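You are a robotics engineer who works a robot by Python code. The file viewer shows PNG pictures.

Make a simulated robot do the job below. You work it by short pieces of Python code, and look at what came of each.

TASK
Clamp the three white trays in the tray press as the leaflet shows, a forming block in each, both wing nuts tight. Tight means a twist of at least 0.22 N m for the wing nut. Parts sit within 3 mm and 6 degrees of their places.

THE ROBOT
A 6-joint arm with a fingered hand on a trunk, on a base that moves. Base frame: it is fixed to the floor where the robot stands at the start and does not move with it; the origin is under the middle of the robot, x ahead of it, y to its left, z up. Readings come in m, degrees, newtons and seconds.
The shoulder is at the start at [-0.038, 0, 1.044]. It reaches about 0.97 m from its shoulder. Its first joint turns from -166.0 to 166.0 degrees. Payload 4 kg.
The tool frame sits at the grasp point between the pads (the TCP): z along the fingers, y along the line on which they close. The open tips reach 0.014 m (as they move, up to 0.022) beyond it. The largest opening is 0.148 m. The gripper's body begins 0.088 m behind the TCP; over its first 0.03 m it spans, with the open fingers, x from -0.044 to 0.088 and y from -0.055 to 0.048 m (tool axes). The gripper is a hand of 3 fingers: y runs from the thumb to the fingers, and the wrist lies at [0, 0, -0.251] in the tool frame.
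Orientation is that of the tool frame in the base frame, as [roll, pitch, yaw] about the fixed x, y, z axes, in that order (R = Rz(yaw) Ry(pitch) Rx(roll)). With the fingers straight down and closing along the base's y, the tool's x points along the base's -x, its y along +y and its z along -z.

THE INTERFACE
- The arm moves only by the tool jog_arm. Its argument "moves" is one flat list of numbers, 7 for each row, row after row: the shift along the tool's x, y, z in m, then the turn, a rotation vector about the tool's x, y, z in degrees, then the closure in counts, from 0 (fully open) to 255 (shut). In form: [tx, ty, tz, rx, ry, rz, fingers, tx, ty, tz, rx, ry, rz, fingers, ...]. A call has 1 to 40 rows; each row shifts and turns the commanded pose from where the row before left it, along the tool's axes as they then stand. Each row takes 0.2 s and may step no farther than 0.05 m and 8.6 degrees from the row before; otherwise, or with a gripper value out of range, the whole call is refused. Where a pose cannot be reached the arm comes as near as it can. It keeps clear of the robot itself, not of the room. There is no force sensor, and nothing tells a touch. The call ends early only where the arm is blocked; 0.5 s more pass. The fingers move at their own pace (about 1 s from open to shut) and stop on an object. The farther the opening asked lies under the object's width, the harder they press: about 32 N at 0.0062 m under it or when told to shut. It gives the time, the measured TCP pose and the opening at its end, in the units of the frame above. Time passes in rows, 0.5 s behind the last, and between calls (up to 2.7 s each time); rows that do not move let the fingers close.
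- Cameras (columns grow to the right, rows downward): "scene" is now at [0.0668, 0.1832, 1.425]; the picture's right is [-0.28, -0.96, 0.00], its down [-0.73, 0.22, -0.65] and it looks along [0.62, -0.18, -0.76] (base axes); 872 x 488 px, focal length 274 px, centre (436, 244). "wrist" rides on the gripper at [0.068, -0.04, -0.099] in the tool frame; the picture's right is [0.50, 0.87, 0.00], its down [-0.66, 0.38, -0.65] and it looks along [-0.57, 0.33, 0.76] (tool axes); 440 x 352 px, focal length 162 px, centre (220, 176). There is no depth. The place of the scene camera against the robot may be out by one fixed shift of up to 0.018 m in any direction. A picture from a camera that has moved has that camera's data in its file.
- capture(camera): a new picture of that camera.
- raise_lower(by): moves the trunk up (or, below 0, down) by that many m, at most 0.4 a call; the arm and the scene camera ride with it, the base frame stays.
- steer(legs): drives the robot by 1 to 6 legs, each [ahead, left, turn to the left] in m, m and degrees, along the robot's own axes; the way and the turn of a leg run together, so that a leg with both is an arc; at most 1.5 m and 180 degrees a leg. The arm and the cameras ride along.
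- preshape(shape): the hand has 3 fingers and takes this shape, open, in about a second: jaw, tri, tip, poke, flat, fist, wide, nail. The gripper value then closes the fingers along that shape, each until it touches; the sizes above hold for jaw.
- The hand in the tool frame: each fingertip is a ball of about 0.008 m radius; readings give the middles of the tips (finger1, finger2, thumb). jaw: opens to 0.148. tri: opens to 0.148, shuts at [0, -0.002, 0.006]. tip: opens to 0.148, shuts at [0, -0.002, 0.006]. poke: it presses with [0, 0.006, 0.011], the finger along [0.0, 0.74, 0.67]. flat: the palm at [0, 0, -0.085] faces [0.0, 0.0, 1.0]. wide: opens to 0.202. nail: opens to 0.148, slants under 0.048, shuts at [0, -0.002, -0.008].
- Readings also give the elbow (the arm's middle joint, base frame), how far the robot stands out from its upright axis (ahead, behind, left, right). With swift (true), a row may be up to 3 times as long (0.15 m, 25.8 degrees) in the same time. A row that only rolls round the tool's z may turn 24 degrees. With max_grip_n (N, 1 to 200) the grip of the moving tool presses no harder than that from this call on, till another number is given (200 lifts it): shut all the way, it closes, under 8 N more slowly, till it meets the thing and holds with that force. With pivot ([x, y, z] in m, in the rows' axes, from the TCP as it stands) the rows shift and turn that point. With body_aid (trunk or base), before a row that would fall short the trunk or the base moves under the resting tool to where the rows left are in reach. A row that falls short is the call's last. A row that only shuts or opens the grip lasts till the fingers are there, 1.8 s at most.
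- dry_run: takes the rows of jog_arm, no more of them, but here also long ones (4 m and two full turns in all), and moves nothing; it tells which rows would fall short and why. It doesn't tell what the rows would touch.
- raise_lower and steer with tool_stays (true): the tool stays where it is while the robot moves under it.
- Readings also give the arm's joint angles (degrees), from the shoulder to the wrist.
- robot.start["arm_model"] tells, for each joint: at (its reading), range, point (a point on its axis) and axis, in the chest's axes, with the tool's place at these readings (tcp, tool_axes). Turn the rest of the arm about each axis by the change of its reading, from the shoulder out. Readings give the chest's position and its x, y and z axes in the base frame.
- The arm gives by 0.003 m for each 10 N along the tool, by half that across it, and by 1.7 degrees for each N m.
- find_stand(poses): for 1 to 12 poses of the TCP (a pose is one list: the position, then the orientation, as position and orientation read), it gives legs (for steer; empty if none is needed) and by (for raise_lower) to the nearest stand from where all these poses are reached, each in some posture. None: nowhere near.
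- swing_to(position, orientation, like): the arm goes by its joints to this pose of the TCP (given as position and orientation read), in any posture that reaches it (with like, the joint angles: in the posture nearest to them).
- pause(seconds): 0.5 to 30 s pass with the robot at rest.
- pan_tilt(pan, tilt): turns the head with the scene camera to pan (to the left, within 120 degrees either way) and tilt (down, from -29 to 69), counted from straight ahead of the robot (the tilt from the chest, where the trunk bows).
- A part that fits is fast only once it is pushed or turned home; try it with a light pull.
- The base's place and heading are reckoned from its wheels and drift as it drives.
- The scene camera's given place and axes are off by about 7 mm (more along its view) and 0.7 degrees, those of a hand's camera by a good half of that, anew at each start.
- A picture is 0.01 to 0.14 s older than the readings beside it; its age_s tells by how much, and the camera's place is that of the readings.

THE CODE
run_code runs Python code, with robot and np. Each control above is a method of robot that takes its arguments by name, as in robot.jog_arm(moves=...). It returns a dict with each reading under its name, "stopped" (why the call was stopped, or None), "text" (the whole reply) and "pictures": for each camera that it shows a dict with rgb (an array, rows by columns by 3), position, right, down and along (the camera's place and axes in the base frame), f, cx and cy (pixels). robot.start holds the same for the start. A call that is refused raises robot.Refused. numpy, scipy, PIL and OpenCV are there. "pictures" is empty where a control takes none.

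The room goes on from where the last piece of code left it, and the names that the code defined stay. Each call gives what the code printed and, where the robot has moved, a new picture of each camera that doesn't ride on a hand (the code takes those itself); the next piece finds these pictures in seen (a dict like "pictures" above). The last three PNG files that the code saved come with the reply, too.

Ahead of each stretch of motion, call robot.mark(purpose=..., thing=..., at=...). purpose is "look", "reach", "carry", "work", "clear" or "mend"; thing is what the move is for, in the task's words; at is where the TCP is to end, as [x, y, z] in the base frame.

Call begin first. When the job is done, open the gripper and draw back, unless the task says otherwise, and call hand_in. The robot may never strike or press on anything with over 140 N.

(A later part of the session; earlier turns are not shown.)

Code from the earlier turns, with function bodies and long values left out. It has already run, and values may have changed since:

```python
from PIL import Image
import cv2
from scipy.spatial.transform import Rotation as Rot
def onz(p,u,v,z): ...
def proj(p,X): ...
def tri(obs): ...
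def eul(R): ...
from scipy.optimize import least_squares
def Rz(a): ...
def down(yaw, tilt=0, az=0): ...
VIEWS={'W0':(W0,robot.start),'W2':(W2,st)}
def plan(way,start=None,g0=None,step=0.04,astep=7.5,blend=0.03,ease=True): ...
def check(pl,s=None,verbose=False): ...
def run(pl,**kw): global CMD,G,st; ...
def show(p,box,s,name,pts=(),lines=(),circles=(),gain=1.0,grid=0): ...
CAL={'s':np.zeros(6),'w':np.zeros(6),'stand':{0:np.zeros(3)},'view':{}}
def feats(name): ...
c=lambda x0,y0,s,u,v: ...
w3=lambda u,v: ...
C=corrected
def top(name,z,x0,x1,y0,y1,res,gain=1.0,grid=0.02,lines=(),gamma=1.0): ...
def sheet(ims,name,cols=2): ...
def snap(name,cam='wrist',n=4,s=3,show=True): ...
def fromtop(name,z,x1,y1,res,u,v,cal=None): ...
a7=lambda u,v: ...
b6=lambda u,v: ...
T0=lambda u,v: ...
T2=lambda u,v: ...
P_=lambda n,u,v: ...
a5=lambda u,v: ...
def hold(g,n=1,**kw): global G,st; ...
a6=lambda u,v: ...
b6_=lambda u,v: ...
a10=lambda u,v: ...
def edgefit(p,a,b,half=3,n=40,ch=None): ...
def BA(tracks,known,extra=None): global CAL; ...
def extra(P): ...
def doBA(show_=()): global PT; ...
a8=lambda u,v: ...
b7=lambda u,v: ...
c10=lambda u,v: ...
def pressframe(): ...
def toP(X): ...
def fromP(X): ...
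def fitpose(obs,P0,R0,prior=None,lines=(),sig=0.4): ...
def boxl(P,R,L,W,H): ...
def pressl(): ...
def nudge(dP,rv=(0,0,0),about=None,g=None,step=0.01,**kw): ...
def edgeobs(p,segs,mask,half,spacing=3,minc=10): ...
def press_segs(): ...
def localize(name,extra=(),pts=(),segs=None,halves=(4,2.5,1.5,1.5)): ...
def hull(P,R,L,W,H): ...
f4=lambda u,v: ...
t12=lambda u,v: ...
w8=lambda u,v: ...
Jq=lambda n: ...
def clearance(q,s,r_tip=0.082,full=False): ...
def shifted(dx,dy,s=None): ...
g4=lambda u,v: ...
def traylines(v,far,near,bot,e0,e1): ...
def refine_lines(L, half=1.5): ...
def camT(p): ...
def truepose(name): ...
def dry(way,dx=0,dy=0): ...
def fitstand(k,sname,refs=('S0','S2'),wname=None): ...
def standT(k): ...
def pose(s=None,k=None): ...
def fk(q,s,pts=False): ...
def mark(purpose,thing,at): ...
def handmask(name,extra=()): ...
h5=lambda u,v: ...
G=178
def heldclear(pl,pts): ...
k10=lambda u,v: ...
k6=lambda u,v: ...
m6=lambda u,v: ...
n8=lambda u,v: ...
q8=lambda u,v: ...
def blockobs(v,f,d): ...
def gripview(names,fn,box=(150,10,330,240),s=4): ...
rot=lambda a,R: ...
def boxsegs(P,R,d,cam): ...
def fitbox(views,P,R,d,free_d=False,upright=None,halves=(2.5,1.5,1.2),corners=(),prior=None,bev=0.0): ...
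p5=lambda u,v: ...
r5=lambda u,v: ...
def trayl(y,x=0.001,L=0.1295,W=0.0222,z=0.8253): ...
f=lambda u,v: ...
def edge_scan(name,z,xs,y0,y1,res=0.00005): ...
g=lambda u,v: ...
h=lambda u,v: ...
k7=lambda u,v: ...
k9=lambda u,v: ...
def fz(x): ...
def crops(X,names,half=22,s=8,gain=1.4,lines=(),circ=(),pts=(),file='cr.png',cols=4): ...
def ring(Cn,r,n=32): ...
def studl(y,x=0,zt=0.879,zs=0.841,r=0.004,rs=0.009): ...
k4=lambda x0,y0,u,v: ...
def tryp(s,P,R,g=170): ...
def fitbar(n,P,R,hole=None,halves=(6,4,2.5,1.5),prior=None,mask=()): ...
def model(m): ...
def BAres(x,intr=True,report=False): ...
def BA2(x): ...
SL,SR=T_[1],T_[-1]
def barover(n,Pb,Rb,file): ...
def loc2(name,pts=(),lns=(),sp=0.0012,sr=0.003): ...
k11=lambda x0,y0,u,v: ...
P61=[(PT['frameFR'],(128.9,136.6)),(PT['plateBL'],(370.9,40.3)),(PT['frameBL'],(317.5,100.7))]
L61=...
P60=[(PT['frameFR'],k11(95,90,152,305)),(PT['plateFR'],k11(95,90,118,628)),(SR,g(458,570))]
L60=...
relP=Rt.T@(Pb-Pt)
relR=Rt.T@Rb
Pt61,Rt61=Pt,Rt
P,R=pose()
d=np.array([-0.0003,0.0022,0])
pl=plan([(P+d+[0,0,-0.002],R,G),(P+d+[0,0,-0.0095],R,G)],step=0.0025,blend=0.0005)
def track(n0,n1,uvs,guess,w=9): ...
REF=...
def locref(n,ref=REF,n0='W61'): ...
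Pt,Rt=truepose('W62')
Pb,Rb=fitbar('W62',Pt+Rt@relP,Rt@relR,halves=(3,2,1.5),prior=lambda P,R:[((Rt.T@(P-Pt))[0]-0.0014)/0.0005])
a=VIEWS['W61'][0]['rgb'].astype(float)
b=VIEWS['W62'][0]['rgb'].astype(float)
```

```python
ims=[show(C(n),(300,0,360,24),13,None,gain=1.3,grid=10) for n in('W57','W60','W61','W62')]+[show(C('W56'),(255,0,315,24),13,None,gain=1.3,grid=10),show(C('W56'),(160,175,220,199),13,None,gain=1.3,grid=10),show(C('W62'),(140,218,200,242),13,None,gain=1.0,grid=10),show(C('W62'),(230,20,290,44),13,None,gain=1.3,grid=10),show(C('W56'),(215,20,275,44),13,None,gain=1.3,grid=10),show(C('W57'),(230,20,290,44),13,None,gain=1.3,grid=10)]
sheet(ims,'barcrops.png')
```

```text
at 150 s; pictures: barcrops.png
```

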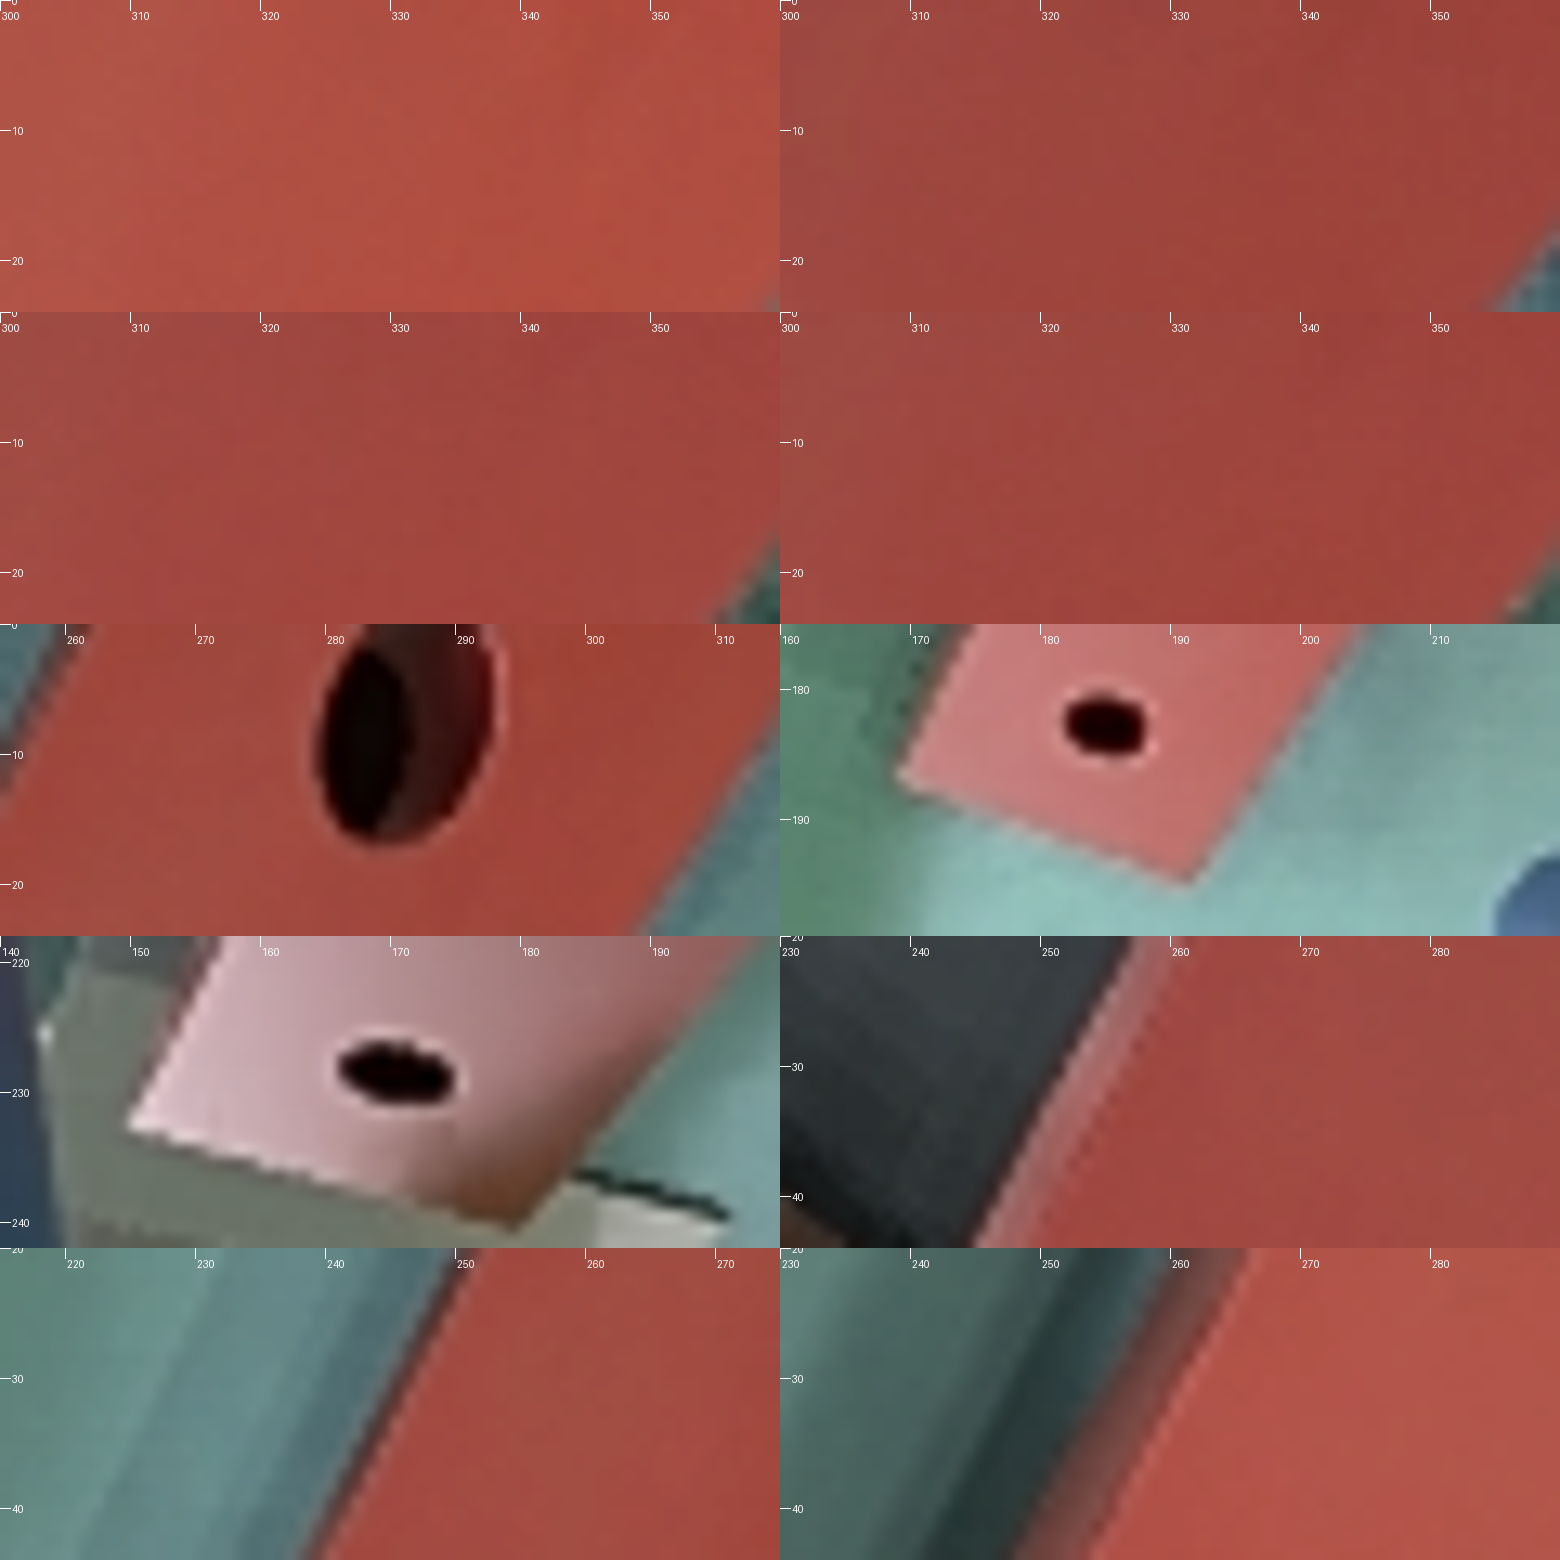

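```python
BV=['W56','W57','W59','W60','W61','W62'];BP={}
for n in BV:
    Pt_,Rt_=truepose(n)
    if n=='W56':BP[n]=(np.array([0.9075,0.3793,0.8155]),Rz(87.25))
    else:BP[n]=fitbar(n,Pt_+Rt_@relP,Rt_@relR,halves=(8,5,3,2,1.5),prior=lambda P,R:[((Rt_.T@(P-Pt_))[0]-0.0014)/0.0005])
def barsegs(d):
    L,W,H,r=d;S=[([-L/2,-W/2,0],[L/2,-W/2,0]),([-L/2,W/2,0],[L/2,W/2,0]),([-L/2,W/2,-H],[L/2,W/2,-H]),([-L/2,-W/2,0],[-L/2,W/2,0])]
    for a in(-0.1,0.1):
        K=ring([a,0,0],r,12);S+=[(K[i],K[i+1]) for i in range(12)]
    return np.array(S,float)
d0=np.array([0.240,0.036,0.017,0.0049])
def getobs(n,P,R,d,half=1.2):
    p=C(n);S=barsegs(d);O=[];m=handmask(n)
    SW=[(P+R@a,P+R@b) for a,b in S]
    for x,nn,uv,si in edgeobs(p,SW[:4],m,half,spacing=3,minc=6):
        if si in(1,2):
            sep=np.abs((proj(p,x+R@[0,0,d[2] if si==2 else -d[2]])-proj(p,x))@nn)
            if sep<1.8:continue
        O.append((si,np.linalg.norm(x-SW[si][0])/np.linalg.norm(SW[si][1]-SW[si][0]),nn,uv))
    gch=p['rgb'][...,0].astype(np.float32)
    for si in range(4,28):
        x=(SW[si][0]+SW[si][1])/2;uv=proj(p,x)
        if not(2<uv[1]<350) or (x-p['position'])@p['along']<0.02 or (si>=16 and n!='W56'):continue
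        t=proj(p,SW[si][1])-proj(p,SW[si][0]);t/=np.linalg.norm(t);nn=np.array([-t[1],t[0]]);o=np.arange(-2.5,2.51,0.1)
        q=(uv+o[:,None]*nn-0.5).astype(np.float32)[None];v=cv2.remap(gch,q[...,0],q[...,1],cv2.INTER_CUBIC)[0];dd=np.abs(v[10:]-v[:-10]);O.append((si,0.5,nn,uv+o[5+dd.argmax()]*nn))
    return [np.array(a) for a in zip(*O)]
print(np.sign((BP['W62'][1].T@(C('W62')['position']-BP['W62'][0]))))
dcur=d0.copy()
for it in range(3):
    OB={n:getobs(n,*BP[n],dcur) for n in BV};cams={n:C(n) for n in BV};TP={n:truepose(n) for n in BV}
    def fb(x):
        d=x[:4];S=barsegs(d);r=[];xs_=[]
        for i,n in enumerate(BV):
            v=x[4+6*i:10+6*i];P=BP[n][0]+v[:3];R=BP[n][1]@Rot.from_rotvec(v[3:]).as_matrix();si,t,nn,uv=OB[n]
            e=np.einsum('ij,ij->i',proj(cams[n],P+(S[si,0]+(S[si,1]-S[si,0])*t[:,None])@R.T)-uv,nn);r+=list(np.sign(e)*np.sqrt(np.log1p((e/0.3)**2))*0.7)
            if n in('W56','W57'):r+=[R[0,2]/0.006,R[1,2]/0.006]
            if n!='W56':xs_.append((TP[n][1].T@(P-TP[n][0]))[0])
        return np.r_[r,np.diff(xs_)/0.0004,(d-d0)/[0.003,0.002,0.002,0.001]]
    s=least_squares(fb,np.r_[dcur,np.zeros(36)],x_scale=[.001]*4+([.001]*3+[.01]*3)*6);dcur=s.x[:4]
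    for i,n in enumerate(BV):
        v=s.x[4+6*i:10+6*i];BP[n]=(BP[n][0]+v[:3],BP[n][1]@Rot.from_rotvec(v[3:]).as_matrix())
sd=np.sqrt(np.diag(np.linalg.inv(s.jac.T@s.jac)));print(dcur,sd[:4],np.sqrt(np.mean(s.fun**2)))
for i,n in enumerate(BV):
    P_,R_=BP[n];print(n,np.bincount(OB[n][0])[:4],P_,eul(R_),'tool',TP[n][1].T@(P_-TP[n][0]),'sd',(sd[4+6*i:7+6*i]*1000).round(2),'holeL v',max(proj(cams[n],np.array(ring([0.1,0,0],dcur[3]))@R_.T+P_)[:,1]).round(1))
for a,S_ in((0.1,SL),(-0.1,SR)):print((P_+R_@[a,0,-dcur[2]]-S_)*1000)
```

```text
n [82 61  6] rms 0.19 sd [0.29 0.48 0.23] [1.32 0.19 0.11] hole [172.4111 229.8169]
n [82 59  5] rms 0.15 sd [0.31 0.48 0.29] [1.32 0.22 0.12] hole [171.6981 229.0288]
n [81 59  5] rms 0.13 sd [0.29 0.48 0.25] [1.32 0.21 0.12] hole [170.8182 228.174 ]
n [81 59  5] rms 0.21 sd [0.3  0.48 0.27] [1.35 0.22 0.12] hole [170.7629 228.2109]
n [81 58  5] rms 0.19 sd [0.3  0.48 0.26] [1.34 0.21 0.12] hole [170.6747 228.7234]
[1. 1. 1.]
[0.2387 0.0358 0.0162 0.0048] [0.0006 0.0002 0.0007 0.0001] 0.3165767674817225
W56 [69  7  9  8] [0.9079 0.379  0.8156] [-0.082   0.0176 87.2781] tool [ 0.003  -0.0076  0.0739] sd [0.11 0.24 0.5 ] holeL v 17.3
W57 [62 47 43  4] [0.9071 0.3798 0.8162] [ 0.0054  0.0436 87.245 ] tool [ 0.003  -0.0092 -0.0002] sd [0.16 1.14 0.59] holeL v -1.3
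W59 [61 41 42  4] [0.9037 0.3814 0.8481] [-1.9437 -0.1906 87.7344] tool [ 0.0028 -0.0109  0.0001] sd [0.15 1.12 0.58] holeL v -5.3
W60 [61 43 41  3] [0.5465 0.3007 0.9166] [-0.7242  0.3895 87.0664] tool [ 0.0027 -0.0112  0.0009] sd [0.14 1.12 0.58] holeL v -3.3
W61 [62 41 41  3] [0.5134 0.3001 0.8973] [-1.4151 -0.2977 87.2633] tool [ 0.0027 -0.0112  0.0007] sd [0.15 1.13 0.59] holeL v -3.6
W62 [62 43 41  3] [0.5127 0.3034 0.891 ] [-1.1467 -0.2257 87.2969] tool [ 0.0027 -0.0111  0.0003] sd [0.15 1.16 0.59] holeL v -3.6
[-0.6428  2.1469  0.6834]
[-0.6759  2.2963 -0.1044]
at 150 s; pictures: none, as the robot has not moved
```

```python
BARD=np.array([0.2387,0.0358,0.0162]);XB=0.0028
relP=TP['W62'][1].T@(BP['W62'][0]-TP['W62'][0]);relR=TP['W62'][1].T@BP['W62'][1]
P,R=pose();d=np.array([0.0003,-0.0019,0])
way=[(P+[0,0,0.002],R,G),(P+d+[0,0,0.002],R,G),(P+d+[0,0,-0.001],R,G)]
pl=((P,R),[way[0],(P+d/2+[0,0,0.002],R,G),way[1],way[1],(P+d+[0,0,0.0005],R,G),way[2]]);run(pl)
def barcheck(n,file=None):
    global Pb,Rb,Pt,Rt
    snap(n,show=False);locref(n);Pt,Rt=truepose(n)
    Pb,Rb=fitbar(n,Pt+Rt@relP,Rt@relR,halves=(5,3,2,1.5),prior=lambda P,R:[((Rt.T@(P-Pt))[0]-XB)/0.0005]);print('moved',(Pt-Pt61)*1000,Pb,eul(Rb),Rt.T@(Pb-Pt))
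    for a,S_ in((0.1,SL),(-0.1,SR)):print((Pb+Rb@[a,0,-BARD[2]]-S_)*1000)
    if file:barover(n,Pb,Rb,file)
barcheck('W63','w63_a.png')
```

```text
t 151.3 pos [0.5258 0.2989 0.8895] ori [-179.9, -0.3, 87.0] err mm [-1.4 -0.2 -0.6] deg [0.11 0.09 0.  ] open 0.0464 tips [[0.0206, 0.0129, 0.0046], [-0.0217, 0.0113, 0.0039], [-0.0002, -0.0338, 0.0059]] q [-35.8, 35.1, 0.0, 116.9, -5.1, 24.7, 43.8]
W63 [-0.9  0.2  1.1] [-0.   -0.02  0.12] res px [ 0.   0.   0.   0.2  0.1 -0.1 -0.2 -0.1 -0.2 -0.1  0.1  0.2  0.1 -0.3
  0.1  0.1] sd [0.47 0.42 0.28]
W63 [-0.9  0.2  1.1] [-0.   -0.02  0.12] res px [ 0.   0.   0.   0.2  0.1 -0.1 -0.2 -0.1 -0.2 -0.1  0.1  0.2  0.1 -0.3
  0.1  0.1] sd [0.47 0.42 0.28]
n [81 59  5] rms 0.2 sd [0.28 0.48 0.24] [1.34 0.2  0.12] hole [170.6625 228.9056]
moved [-0.829   2.1772 -6.8921] [0.5127 0.3023 0.8911] [-0.5969 -0.182  87.265 ] [ 0.0028 -0.0111  0.    ]
[-0.7302  1.0954  0.6277]
[-0.8744  1.2495 -0.0077]
at 151 s; pictures: scene, w63_a.png
```

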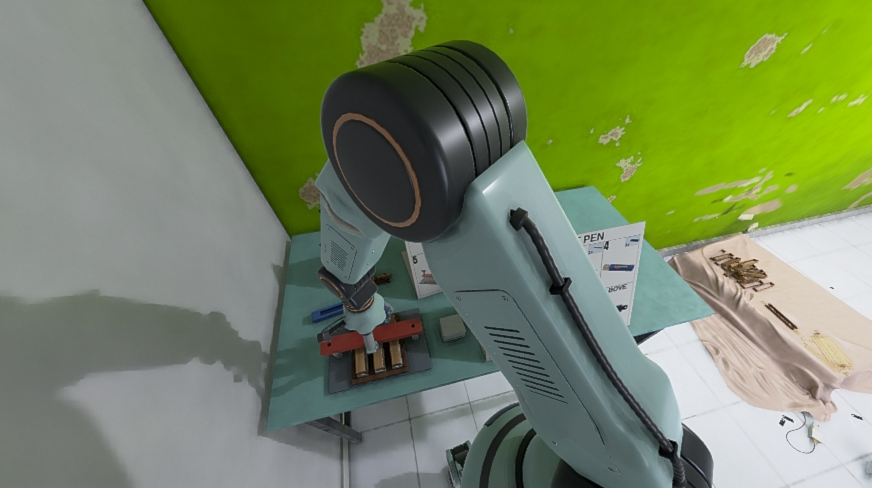

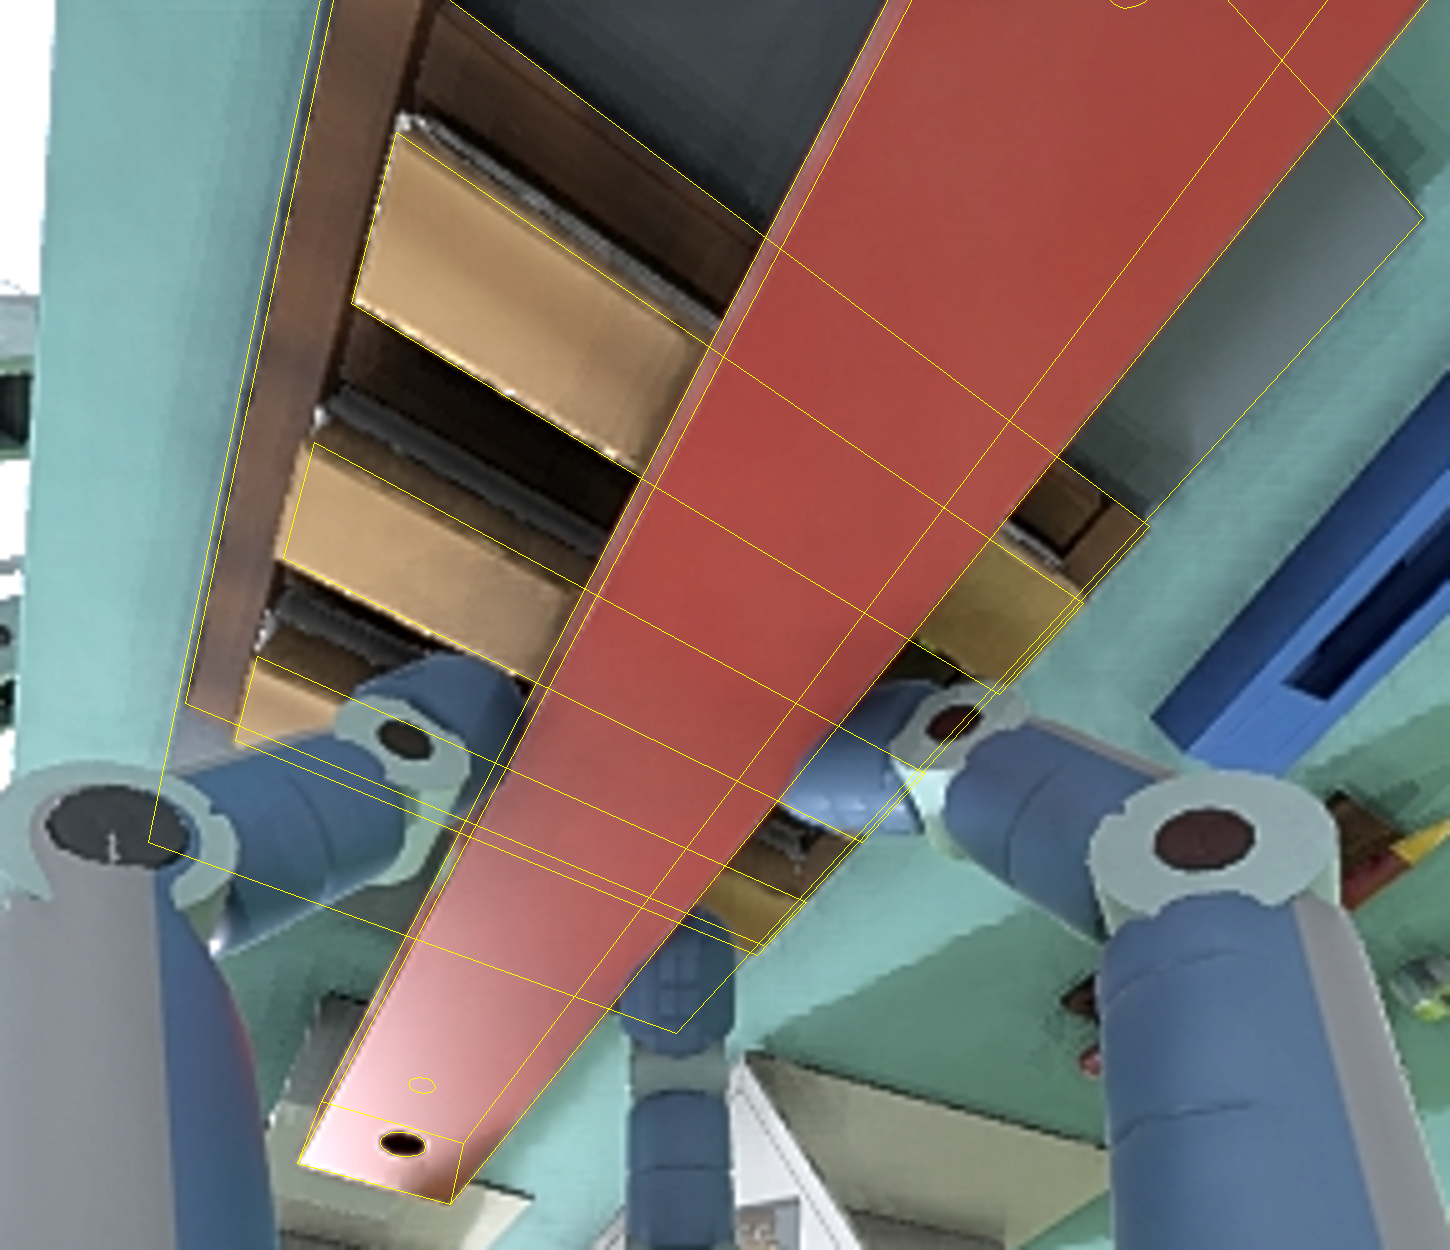

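```python
P,R=pose();d=np.array([0.0011,-0.0016,0]);up=np.array([0,0,0.0022])
pl=((P,R),[(P+up,R,G),(P+up+d/2,R,G),(P+up+d,R,G),(P+up+d,R,G)]);run(pl)
barcheck('W64')
```

```text
t 152.3 pos [0.5261 0.2967 0.8889] ori [-179.9, -0.2, 87.0] err mm [-0.8 -0.6 -2.8] deg [-0.1   0.01 -0.  ] open 0.0466 tips [[0.0206, 0.0129, 0.0046], [-0.0217, 0.0113, 0.0039], [-0.0002, -0.0338, 0.0059]] q [-35.5, 35.1, 0.0, 117.0, -5.3, 24.5, 43.6]
W64 [-1.8 -0.9  1.6] [-0.   -0.07  0.09] res px [ 0.2  0.2  0.2  0.3  0.1 -0.2 -0.3 -0.2 -0.1 -0.1 -0.   0.3 -0.1 -0.2
  0.2  0. ] sd [0.47 0.41 0.27]
W64 [-1.8 -0.9  1.6] [-0.   -0.07  0.09] res px [ 0.2  0.2  0.2  0.3  0.1 -0.2 -0.3 -0.2 -0.1 -0.1 -0.   0.3 -0.1 -0.2
  0.2  0. ] sd [0.47 0.41 0.27]
n [82 58  5] rms 0.2 sd [0.28 0.48 0.2 ] [1.44 0.17 0.11] hole [171.2429 228.6725]
moved [ 0.4677 -0.3781 -7.7724] [0.5147 0.2996 0.8892] [ 2.8477  0.2493 87.114 ] [ 0.0028 -0.0103  0.0011]
[ 0.5808 -1.6617 -2.0144]
[-0.0897 -1.4808 -1.144 ]
at 152 s; pictures: scene
```

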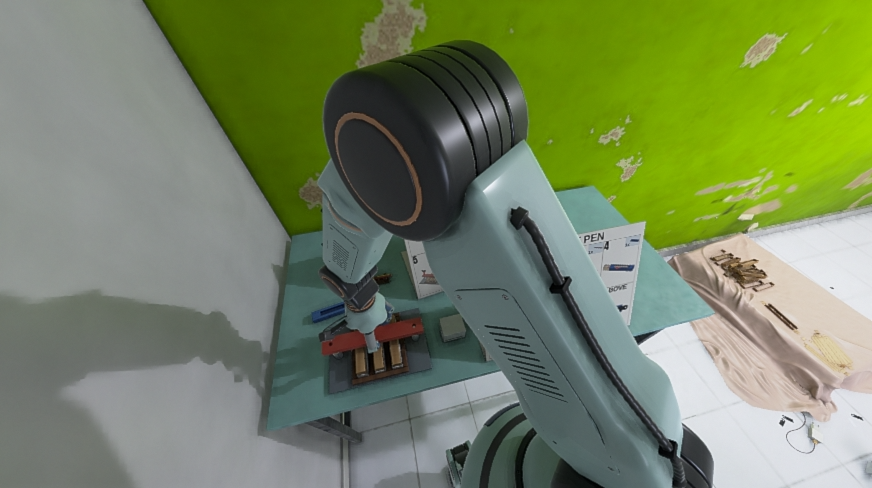

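```python
P,R=pose();d=np.array([-0.0001,0.0007,0])
pl=((P,R),[(P+d+[0,0,-0.001],R,G),(P+d+[0,0,-0.003],R,G),(P+d+[0,0,-0.006],R,G)]);run(pl)
barcheck('W65','w65_a.png')
```

```text
t 153.2 pos [0.5275 0.2983 0.8825] ori [-179.9, -0.2, 87.0] err mm [ 1.5  0.9 -0.4] deg [0. 0. 0.] open 0.0466 tips [[0.0206, 0.0129, 0.0046], [-0.0217, 0.0113, 0.0039], [-0.0002, -0.0338, 0.0059]] q [-35.6, 36.0, 0.0, 116.9, -5.4, 23.9, 43.9]
W65 [-2.2 -0.7  0.8] [ 0.09 -0.1   0.16] res px [ 0.2 -0.4 -0.  -0.1  0.2  0.1 -0.2  0.  -0.3 -0.2  0.1  0.3  0.2 -0.2
 -0.1  0.2] sd [0.45 0.39 0.26]
W65 [-2.2 -0.7  0.8] [ 0.09 -0.1   0.16] res px [ 0.2 -0.4 -0.  -0.1  0.2  0.1 -0.2  0.  -0.3 -0.2  0.1  0.3  0.2 -0.2
 -0.1  0.2] sd [0.45 0.39 0.26]
n [82 58  5] rms 0.21 sd [0.28 0.48 0.2 ] [1.46 0.16 0.12] hole [171.262  228.6691]
moved [ -0.1543   0.4899 -14.4271] [0.5141 0.3005 0.8825] [ 3.1951  0.151  87.1852] [ 0.0027 -0.0103  0.0011]
[-0.2046 -0.7972 -8.562 ]
[-0.6271 -0.6298 -8.0349]
at 153 s; pictures: scene, w65_a.png
```

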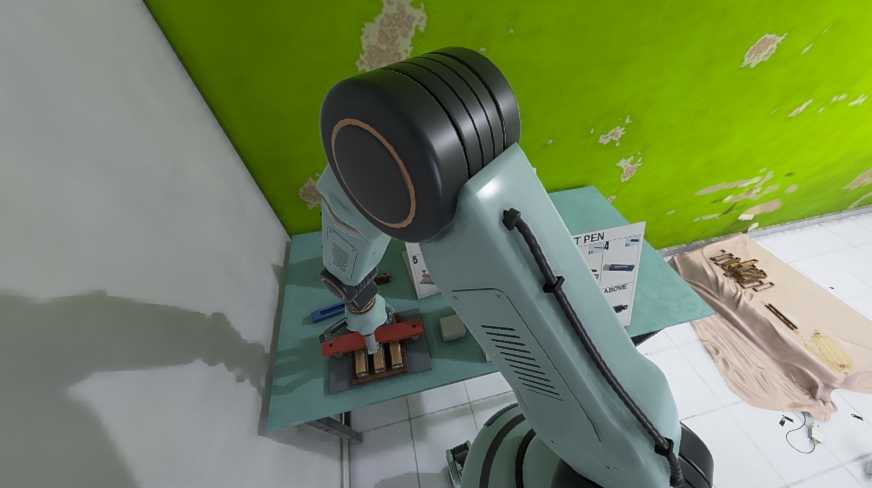

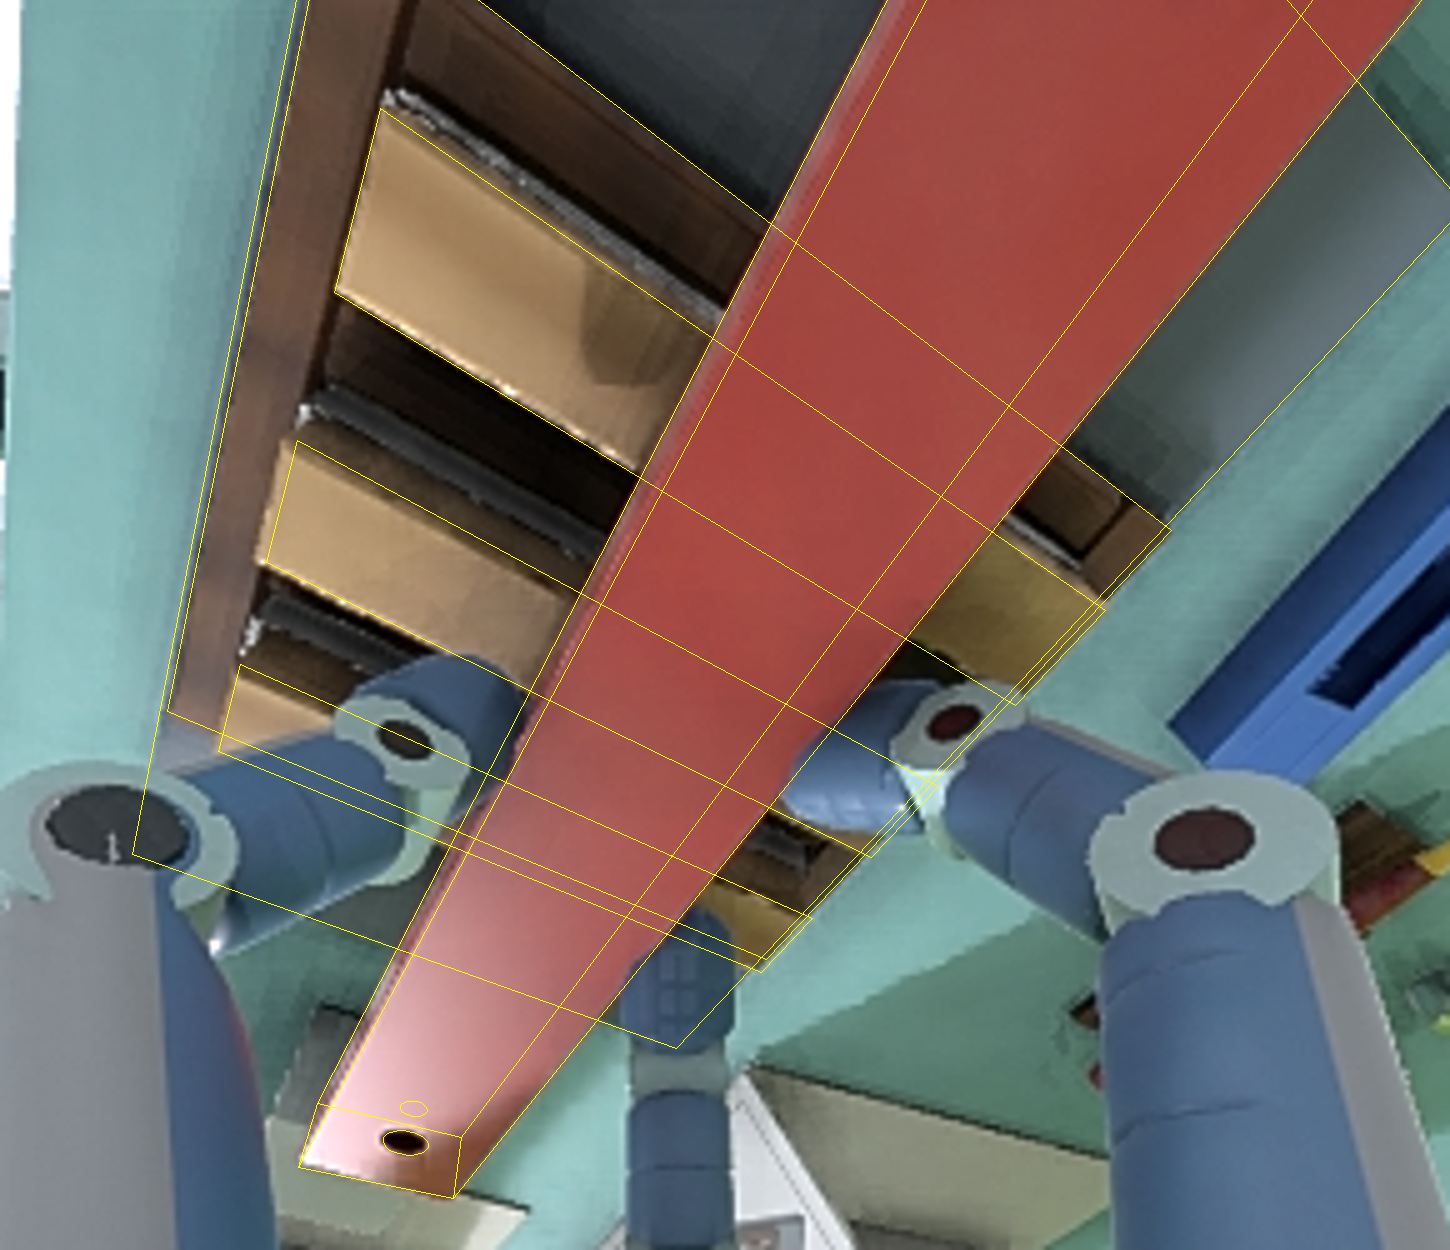

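```python
P,R=pose();d=np.array([0.0002,0.0004,0])
pl=plan([(P+d+[0,0,-0.0235],R,G)],step=0.006);run(pl)
snap('W66')
```

```text
t 154.7 pos [0.5275 0.298  0.8596] ori [180.0, -0.2, 87.1] err mm [-0.2 -0.7  0.6] deg [-0.01 -0.1   0.1 ] open 0.0466 tips [[0.0206, 0.0129, 0.0046], [-0.0217, 0.0113, 0.0039], [-0.0002, -0.0338, 0.0059]] q [-35.5, 39.2, 0.0, 116.4, -6.1, 21.2, 44.5]
at 155 s; pictures: scene, W66.png
```

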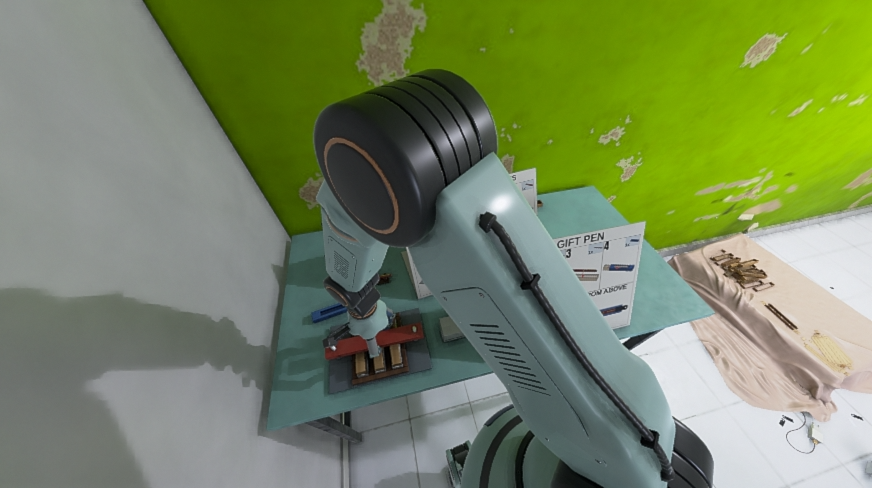

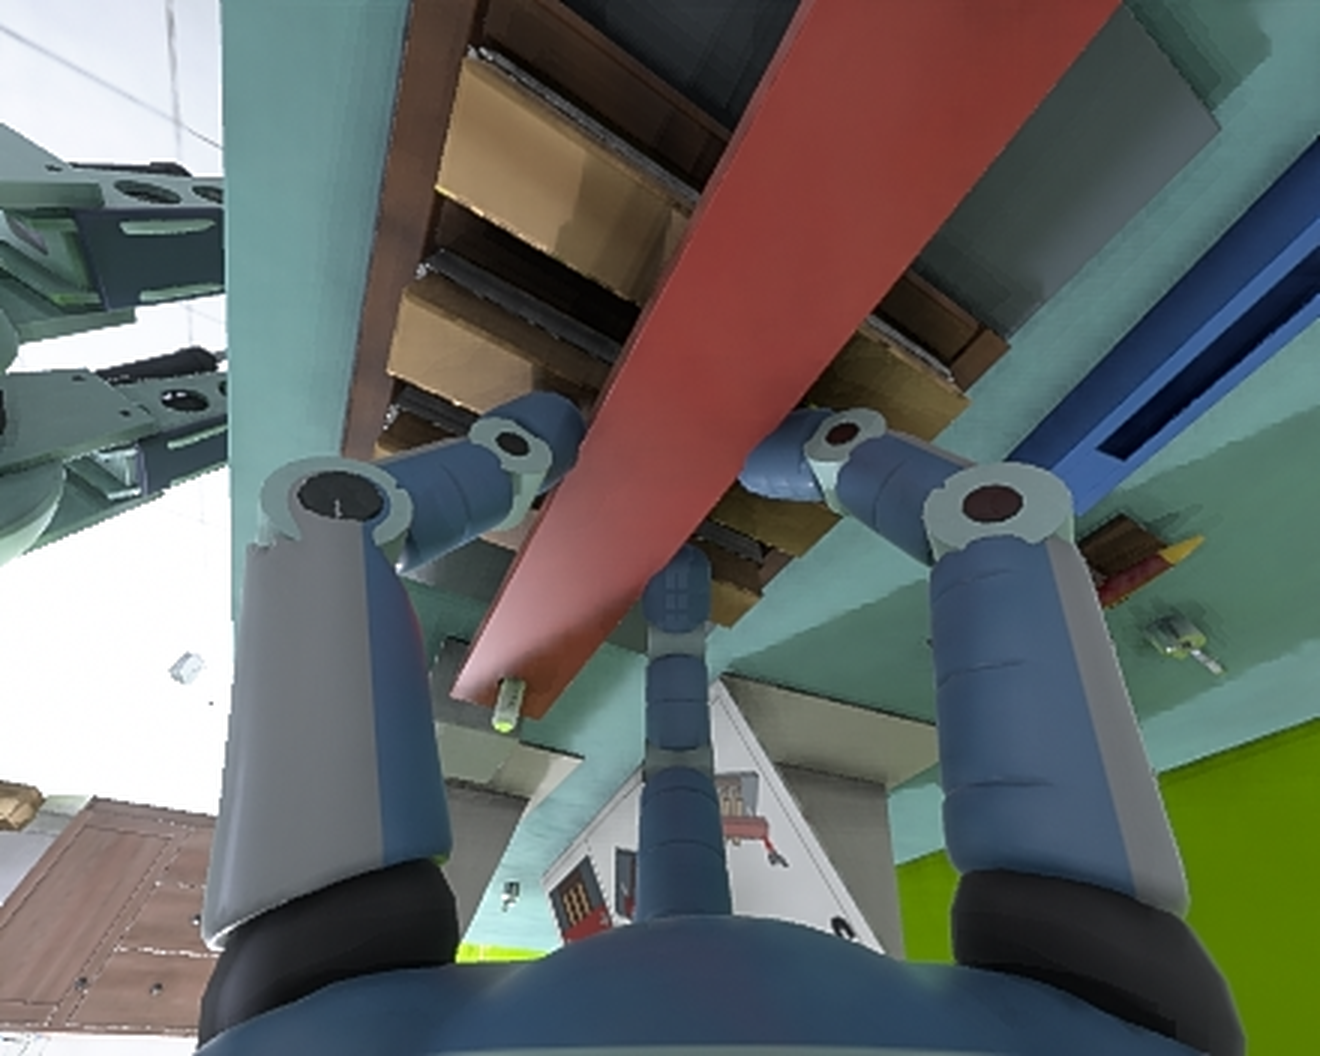

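```python
N1=np.array([0.805,0.3012,0.811]);N2=np.array([0.635,-0.306,0.811])
print(crops(N1,['W5','W6','W9','W17','W56','W4'],half=22,s=12,file='nut1_big.png',cols=3,gain=1.5))
print(crops(N2,['W48','W49','W50'],half=28,s=10,file='nut2_big.png',cols=3,gain=1.5))
for n in['W5','W6','W9','W17','W56','W4']:print(n,C(n)['position'])
```

```text
[('W5', 167, 218), ('W6', 166, 220), ('W9', 163, 219), ('W17', 135, 191), ('W56', 91, 119), ('W4', 175, 182)]
[('W48', 113, 123), ('W49', 87, 150), ('W50', 131, 91)]
W5 [0.7427 0.4985 0.9163]
W6 [0.7432 0.4981 0.9136]
W9 [0.6505 0.4229 0.9101]
W17 [0.8067 0.5144 0.9534]
W56 [0.8776 0.4443 0.9848]
W4 [0.7416 0.4993 0.9799]
at 155 s; pictures: nut1_big.png, nut2_big.png
```

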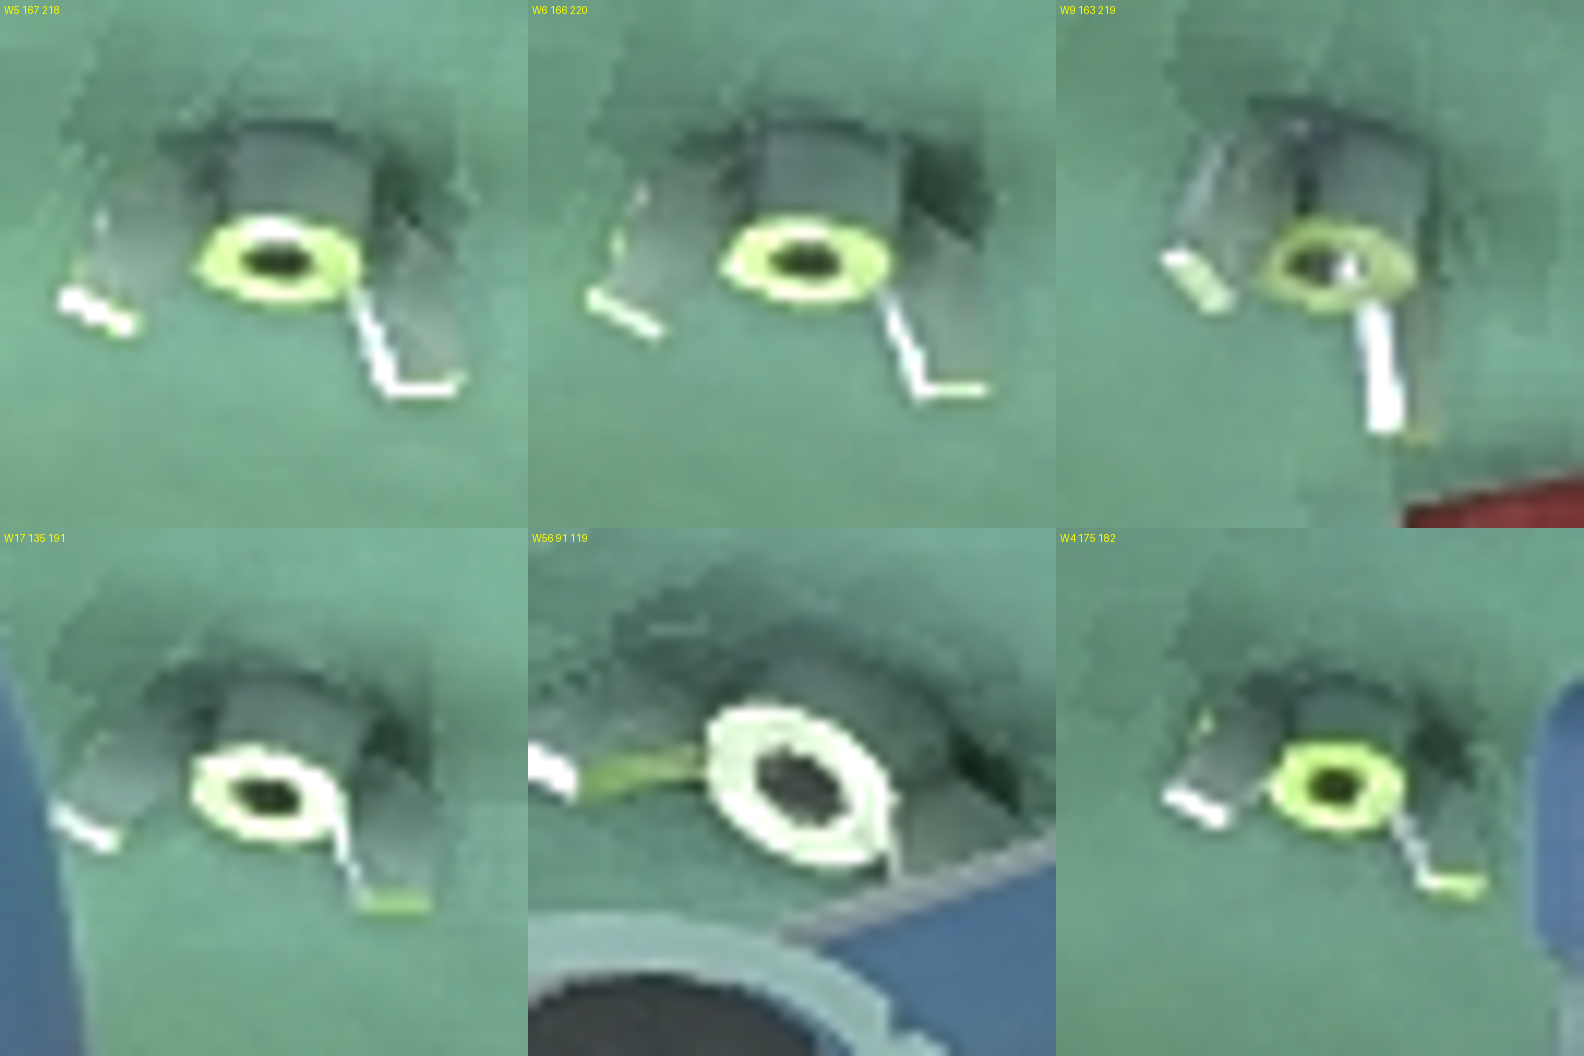

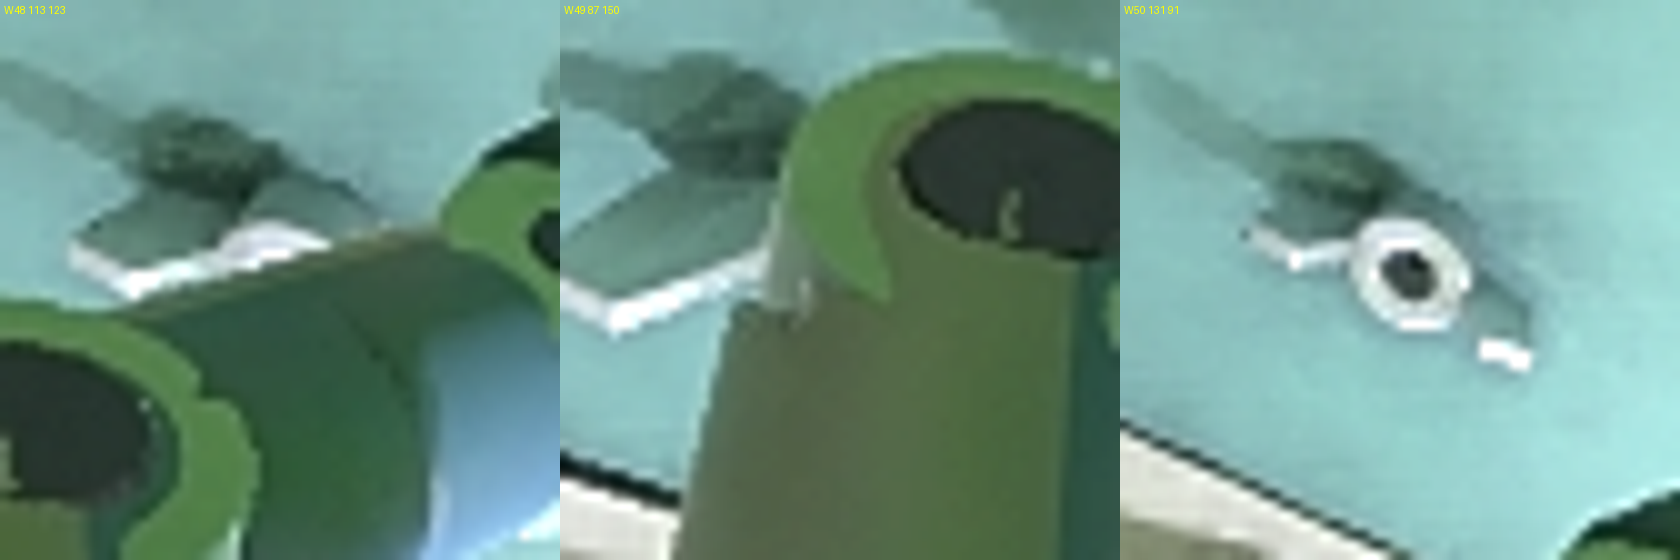

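```python
O1={'W5':((167,218),{'h':(277,261),'B-':(62,295),'A-':(135,328),'C-':(101,218),'A+':(392,392),'B+':(462,383),'C+':(447,252),'D+':(385,205)}),
'W6':((166,220),{'h':(277,262),'B-':(62,294),'A-':(135,333),'C-':(114,192),'A+':(392,396),'B+':(460,388),'C+':(447,250),'D+':(383,208)}),
'W9':((163,219),{'h':(275,266),'B-':(115,255),'A-':(165,305),'C-':(160,155),'A+':(331,428),'B+':(380,432)}),
'W17':((135,191),{'h':(268,268),'B-':(52,284),'A-':(117,317),'A+':(360,377),'B+':(432,378),'C+':(430,270)}),
'W56':((91,119),{'h':(273,258),'A-':(52,260)}),
'W4':((175,182),{'h':(277,259),'B-':(108,264),'A-':(170,292),'A+':(370,354),'B+':(428,357)})}
def nutpt(k,c0,yaw,m):
    if k=='h':return np.array(c0)
    r,z=m['ABCD'.index(k[0])];s=1 if k[1]=='+' else -1
    return np.array(c0)+[s*r*np.cos(np.radians(yaw)),s*r*np.sin(np.radians(yaw)),z]
def fn(x):
    r=[];m=x[4:12].reshape(4,2)
    for i,(n,(o,d)) in enumerate(O1.items()):
        p=C(n);off=x[12+2*i:14+2*i]
        for k,uv in d.items():r+=list((proj(p,nutpt(k,x[:3],x[3],m))+off-c(*o,12,*uv))/(0.4 if k[0] in'hAB' else 1.2))
        r+=list(off/1.0)
    return np.array(r)
s=least_squares(fn,np.r_[N1,5,0.014,0.011,0.021,0.008,0.018,-0.004,0.009,-0.008,np.zeros(12)],x_scale=np.r_[[.001]*3,1,[.001]*8,[1]*12]);print(s.x[:4],s.x[4:12].reshape(4,2),np.sqrt(np.mean(s.fun**2)))
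NM=s.x[4:12].reshape(4,2);N1=s.x[:3];Y1=s.x[3]
O2={'W48':((113,123),{'B+':(75,250),'A+':(135,288)}),'W49':((87,150),{'A+':(62,322)}),'W50':((131,91),{'h':(288,273),'B+':(130,232),'A+':(176,261),'A-':(362,348),'B-':(410,360)})}
def fn2(x):
    r=[]
    for n,(o,d) in O2.items():
        for k,uv in d.items():r+=list((proj(C(n),nutpt(k,x[:3],x[3],NM))-c(*o,10,*uv))/(0.4 if n=='W50' else 1.5))
    return np.r_[r,(x[2]-N1[2])/0.001]
s=least_squares(fn2,np.r_[N2,90],x_scale=[.001]*3+[1]);print(s.x,s.fun.round(1));N2=s.x[:3];Y2=s.x[3]
def nutl(c0,yaw,R=None,hh=0.0125,rh=0.0088):
    R=Rz(yaw) if R is None else R;c0=np.array(c0);T=lambda v:c0+R@np.array(v)
    L=[[T(q) for q in ring([0,0,0],rh)],[T(q) for q in ring([0,0,-hh],rh)],[T(q) for q in ring([0,0,0],0.004)]]
    for s_ in(-1,1):L.append([T([s_*r,0,z]) for r,z in[(rh,0)]+list(NM)])
    return L
crops(N1,['W5','W6','W9','W17','W56','W4'],half=22,s=8,file='nut1_fit.png',cols=3,gain=1.5,lines=nutl(N1,Y1))
crops(N2,['W48','W49','W50'],half=28,s=8,file='nut2_fit.png',cols=3,gain=1.5,lines=nutl(N2,Y2))
```

```text
[0.8051 0.3017 0.8103 1.8293] [[ 0.0141  0.0109]
 [ 0.022   0.0088]
 [ 0.019  -0.0036]
 [ 0.0112 -0.0092]] 0.5200033504508944
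[ 0.6357 -0.3062  0.8103 91.3776] [-0.4 -0.4 -0.  -0.4 -0.7 -1.3  0.5  0.9 -0.7  0.   0.1  0.2 -0.3 -0.7
  0.9  0.5  0. ]
at 155 s; pictures: nut1_fit.png, nut2_fit.png
```

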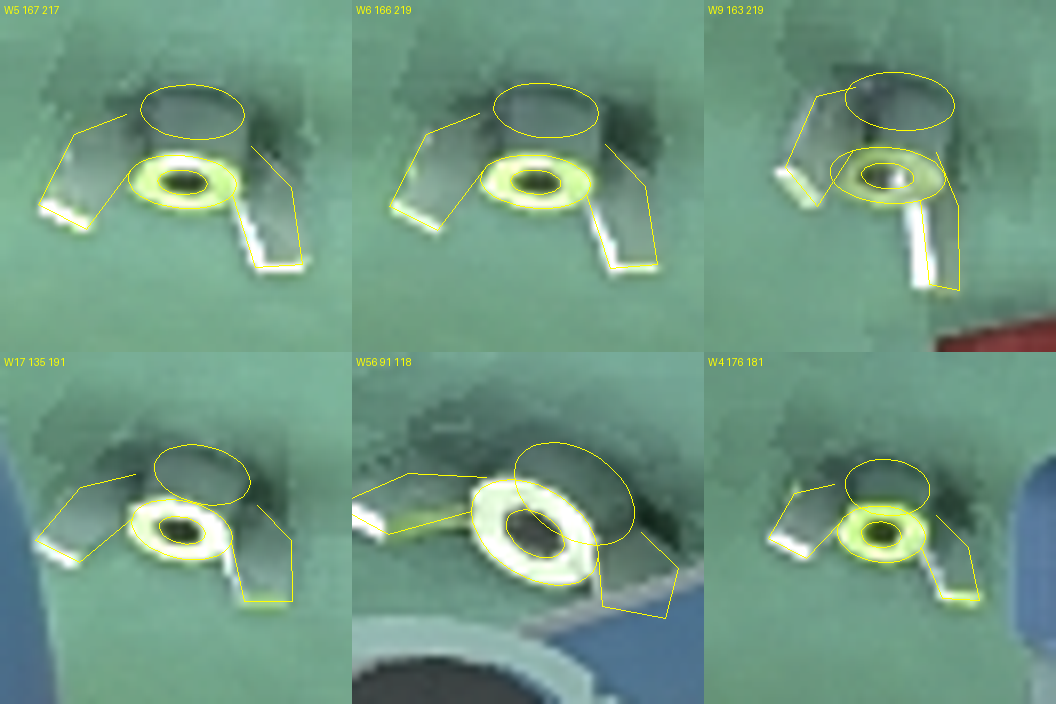

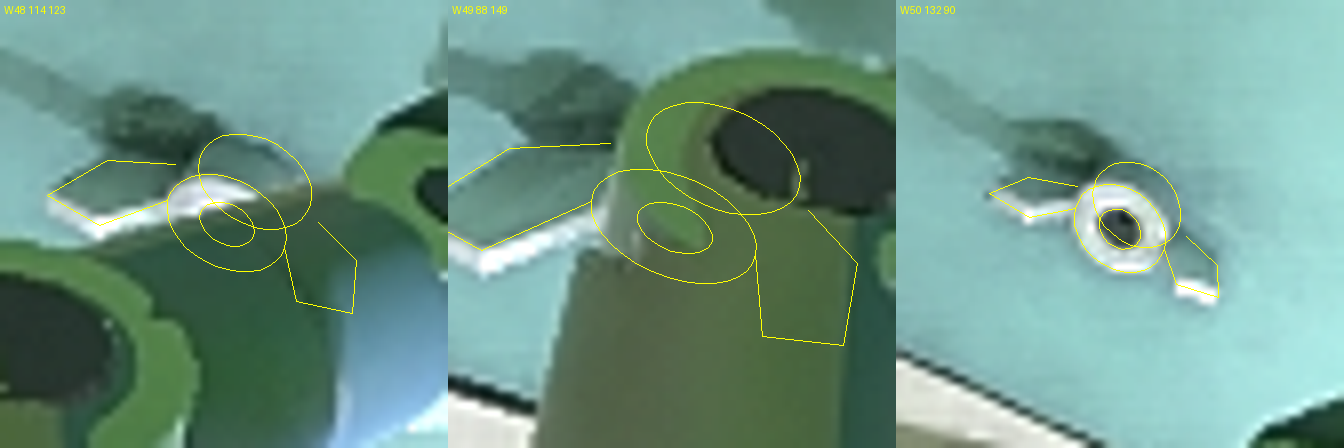

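```python
P,R=pose()
mark('clear','red clamp bar',P+[0,0,0.05])
hold(160,2)
pl=plan([(P+[0,0,0.05],R,155)],step=0.025);run(pl)
snap('W67',show=False)
mark('reach','first wing nut',[N1[0],N1[1],0.8145])
pl=plan([((0.60,0.30,0.925),down(112),165),((0.77,0.301,0.905),down(170),178),((N1[0],N1[1],0.865),down(180+Y1),180)],step=0.045,astep=8.2);check(pl);run(pl)
snap('W68');snap('S68','scene',show=False)
```

```text
t 155.9 stopped None pos [0.5248, 0.2938, 0.8607] [-179.9, -0.2, 87.0] open 0.0521 tips [[0.0256, 0.0146, 0.0052], [-0.0256, 0.0147, 0.0054], [-0.0002, -0.0373, 0.0058]]
t 157.1 pos [0.5292 0.2982 0.9089] ori [-179.9, -0.3, 87.0] err mm [ 1.7  0.2 -0.7] deg [ 0.11  0.09 -0.1 ] open 0.0582 tips [[0.032, 0.0179, 0.0042], [-0.0318, 0.0183, 0.0062], [-0.0002, -0.0373, 0.0058]] q [-35.7, 32.6, 0.0, 116.7, -4.7, 27.3, 43.1]
rows 13 ik err 0.0 leaflet clearance ('cam', 0.059, array([0.805, 0.302, 0.865])) q end [-22.  68.   0.  47.  -2.  61. -69.]
t 160.1 pos [0.8028 0.3014 0.8676] ori [-179.9, -0.3, -178.0] err mm [-2.3 -0.3  2.6] deg [-0.11  0.3   0.15] open 0.0428 tips [[0.0259, 0.015, 0.0062], [-0.0259, 0.0155, 0.006], [0.0003, -0.0294, 0.0062]] q [-22.3, 67.8, 0.0, 47.5, -1.8, 61.3, -68.6]
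at 160 s; pictures: scene, W68.png
```

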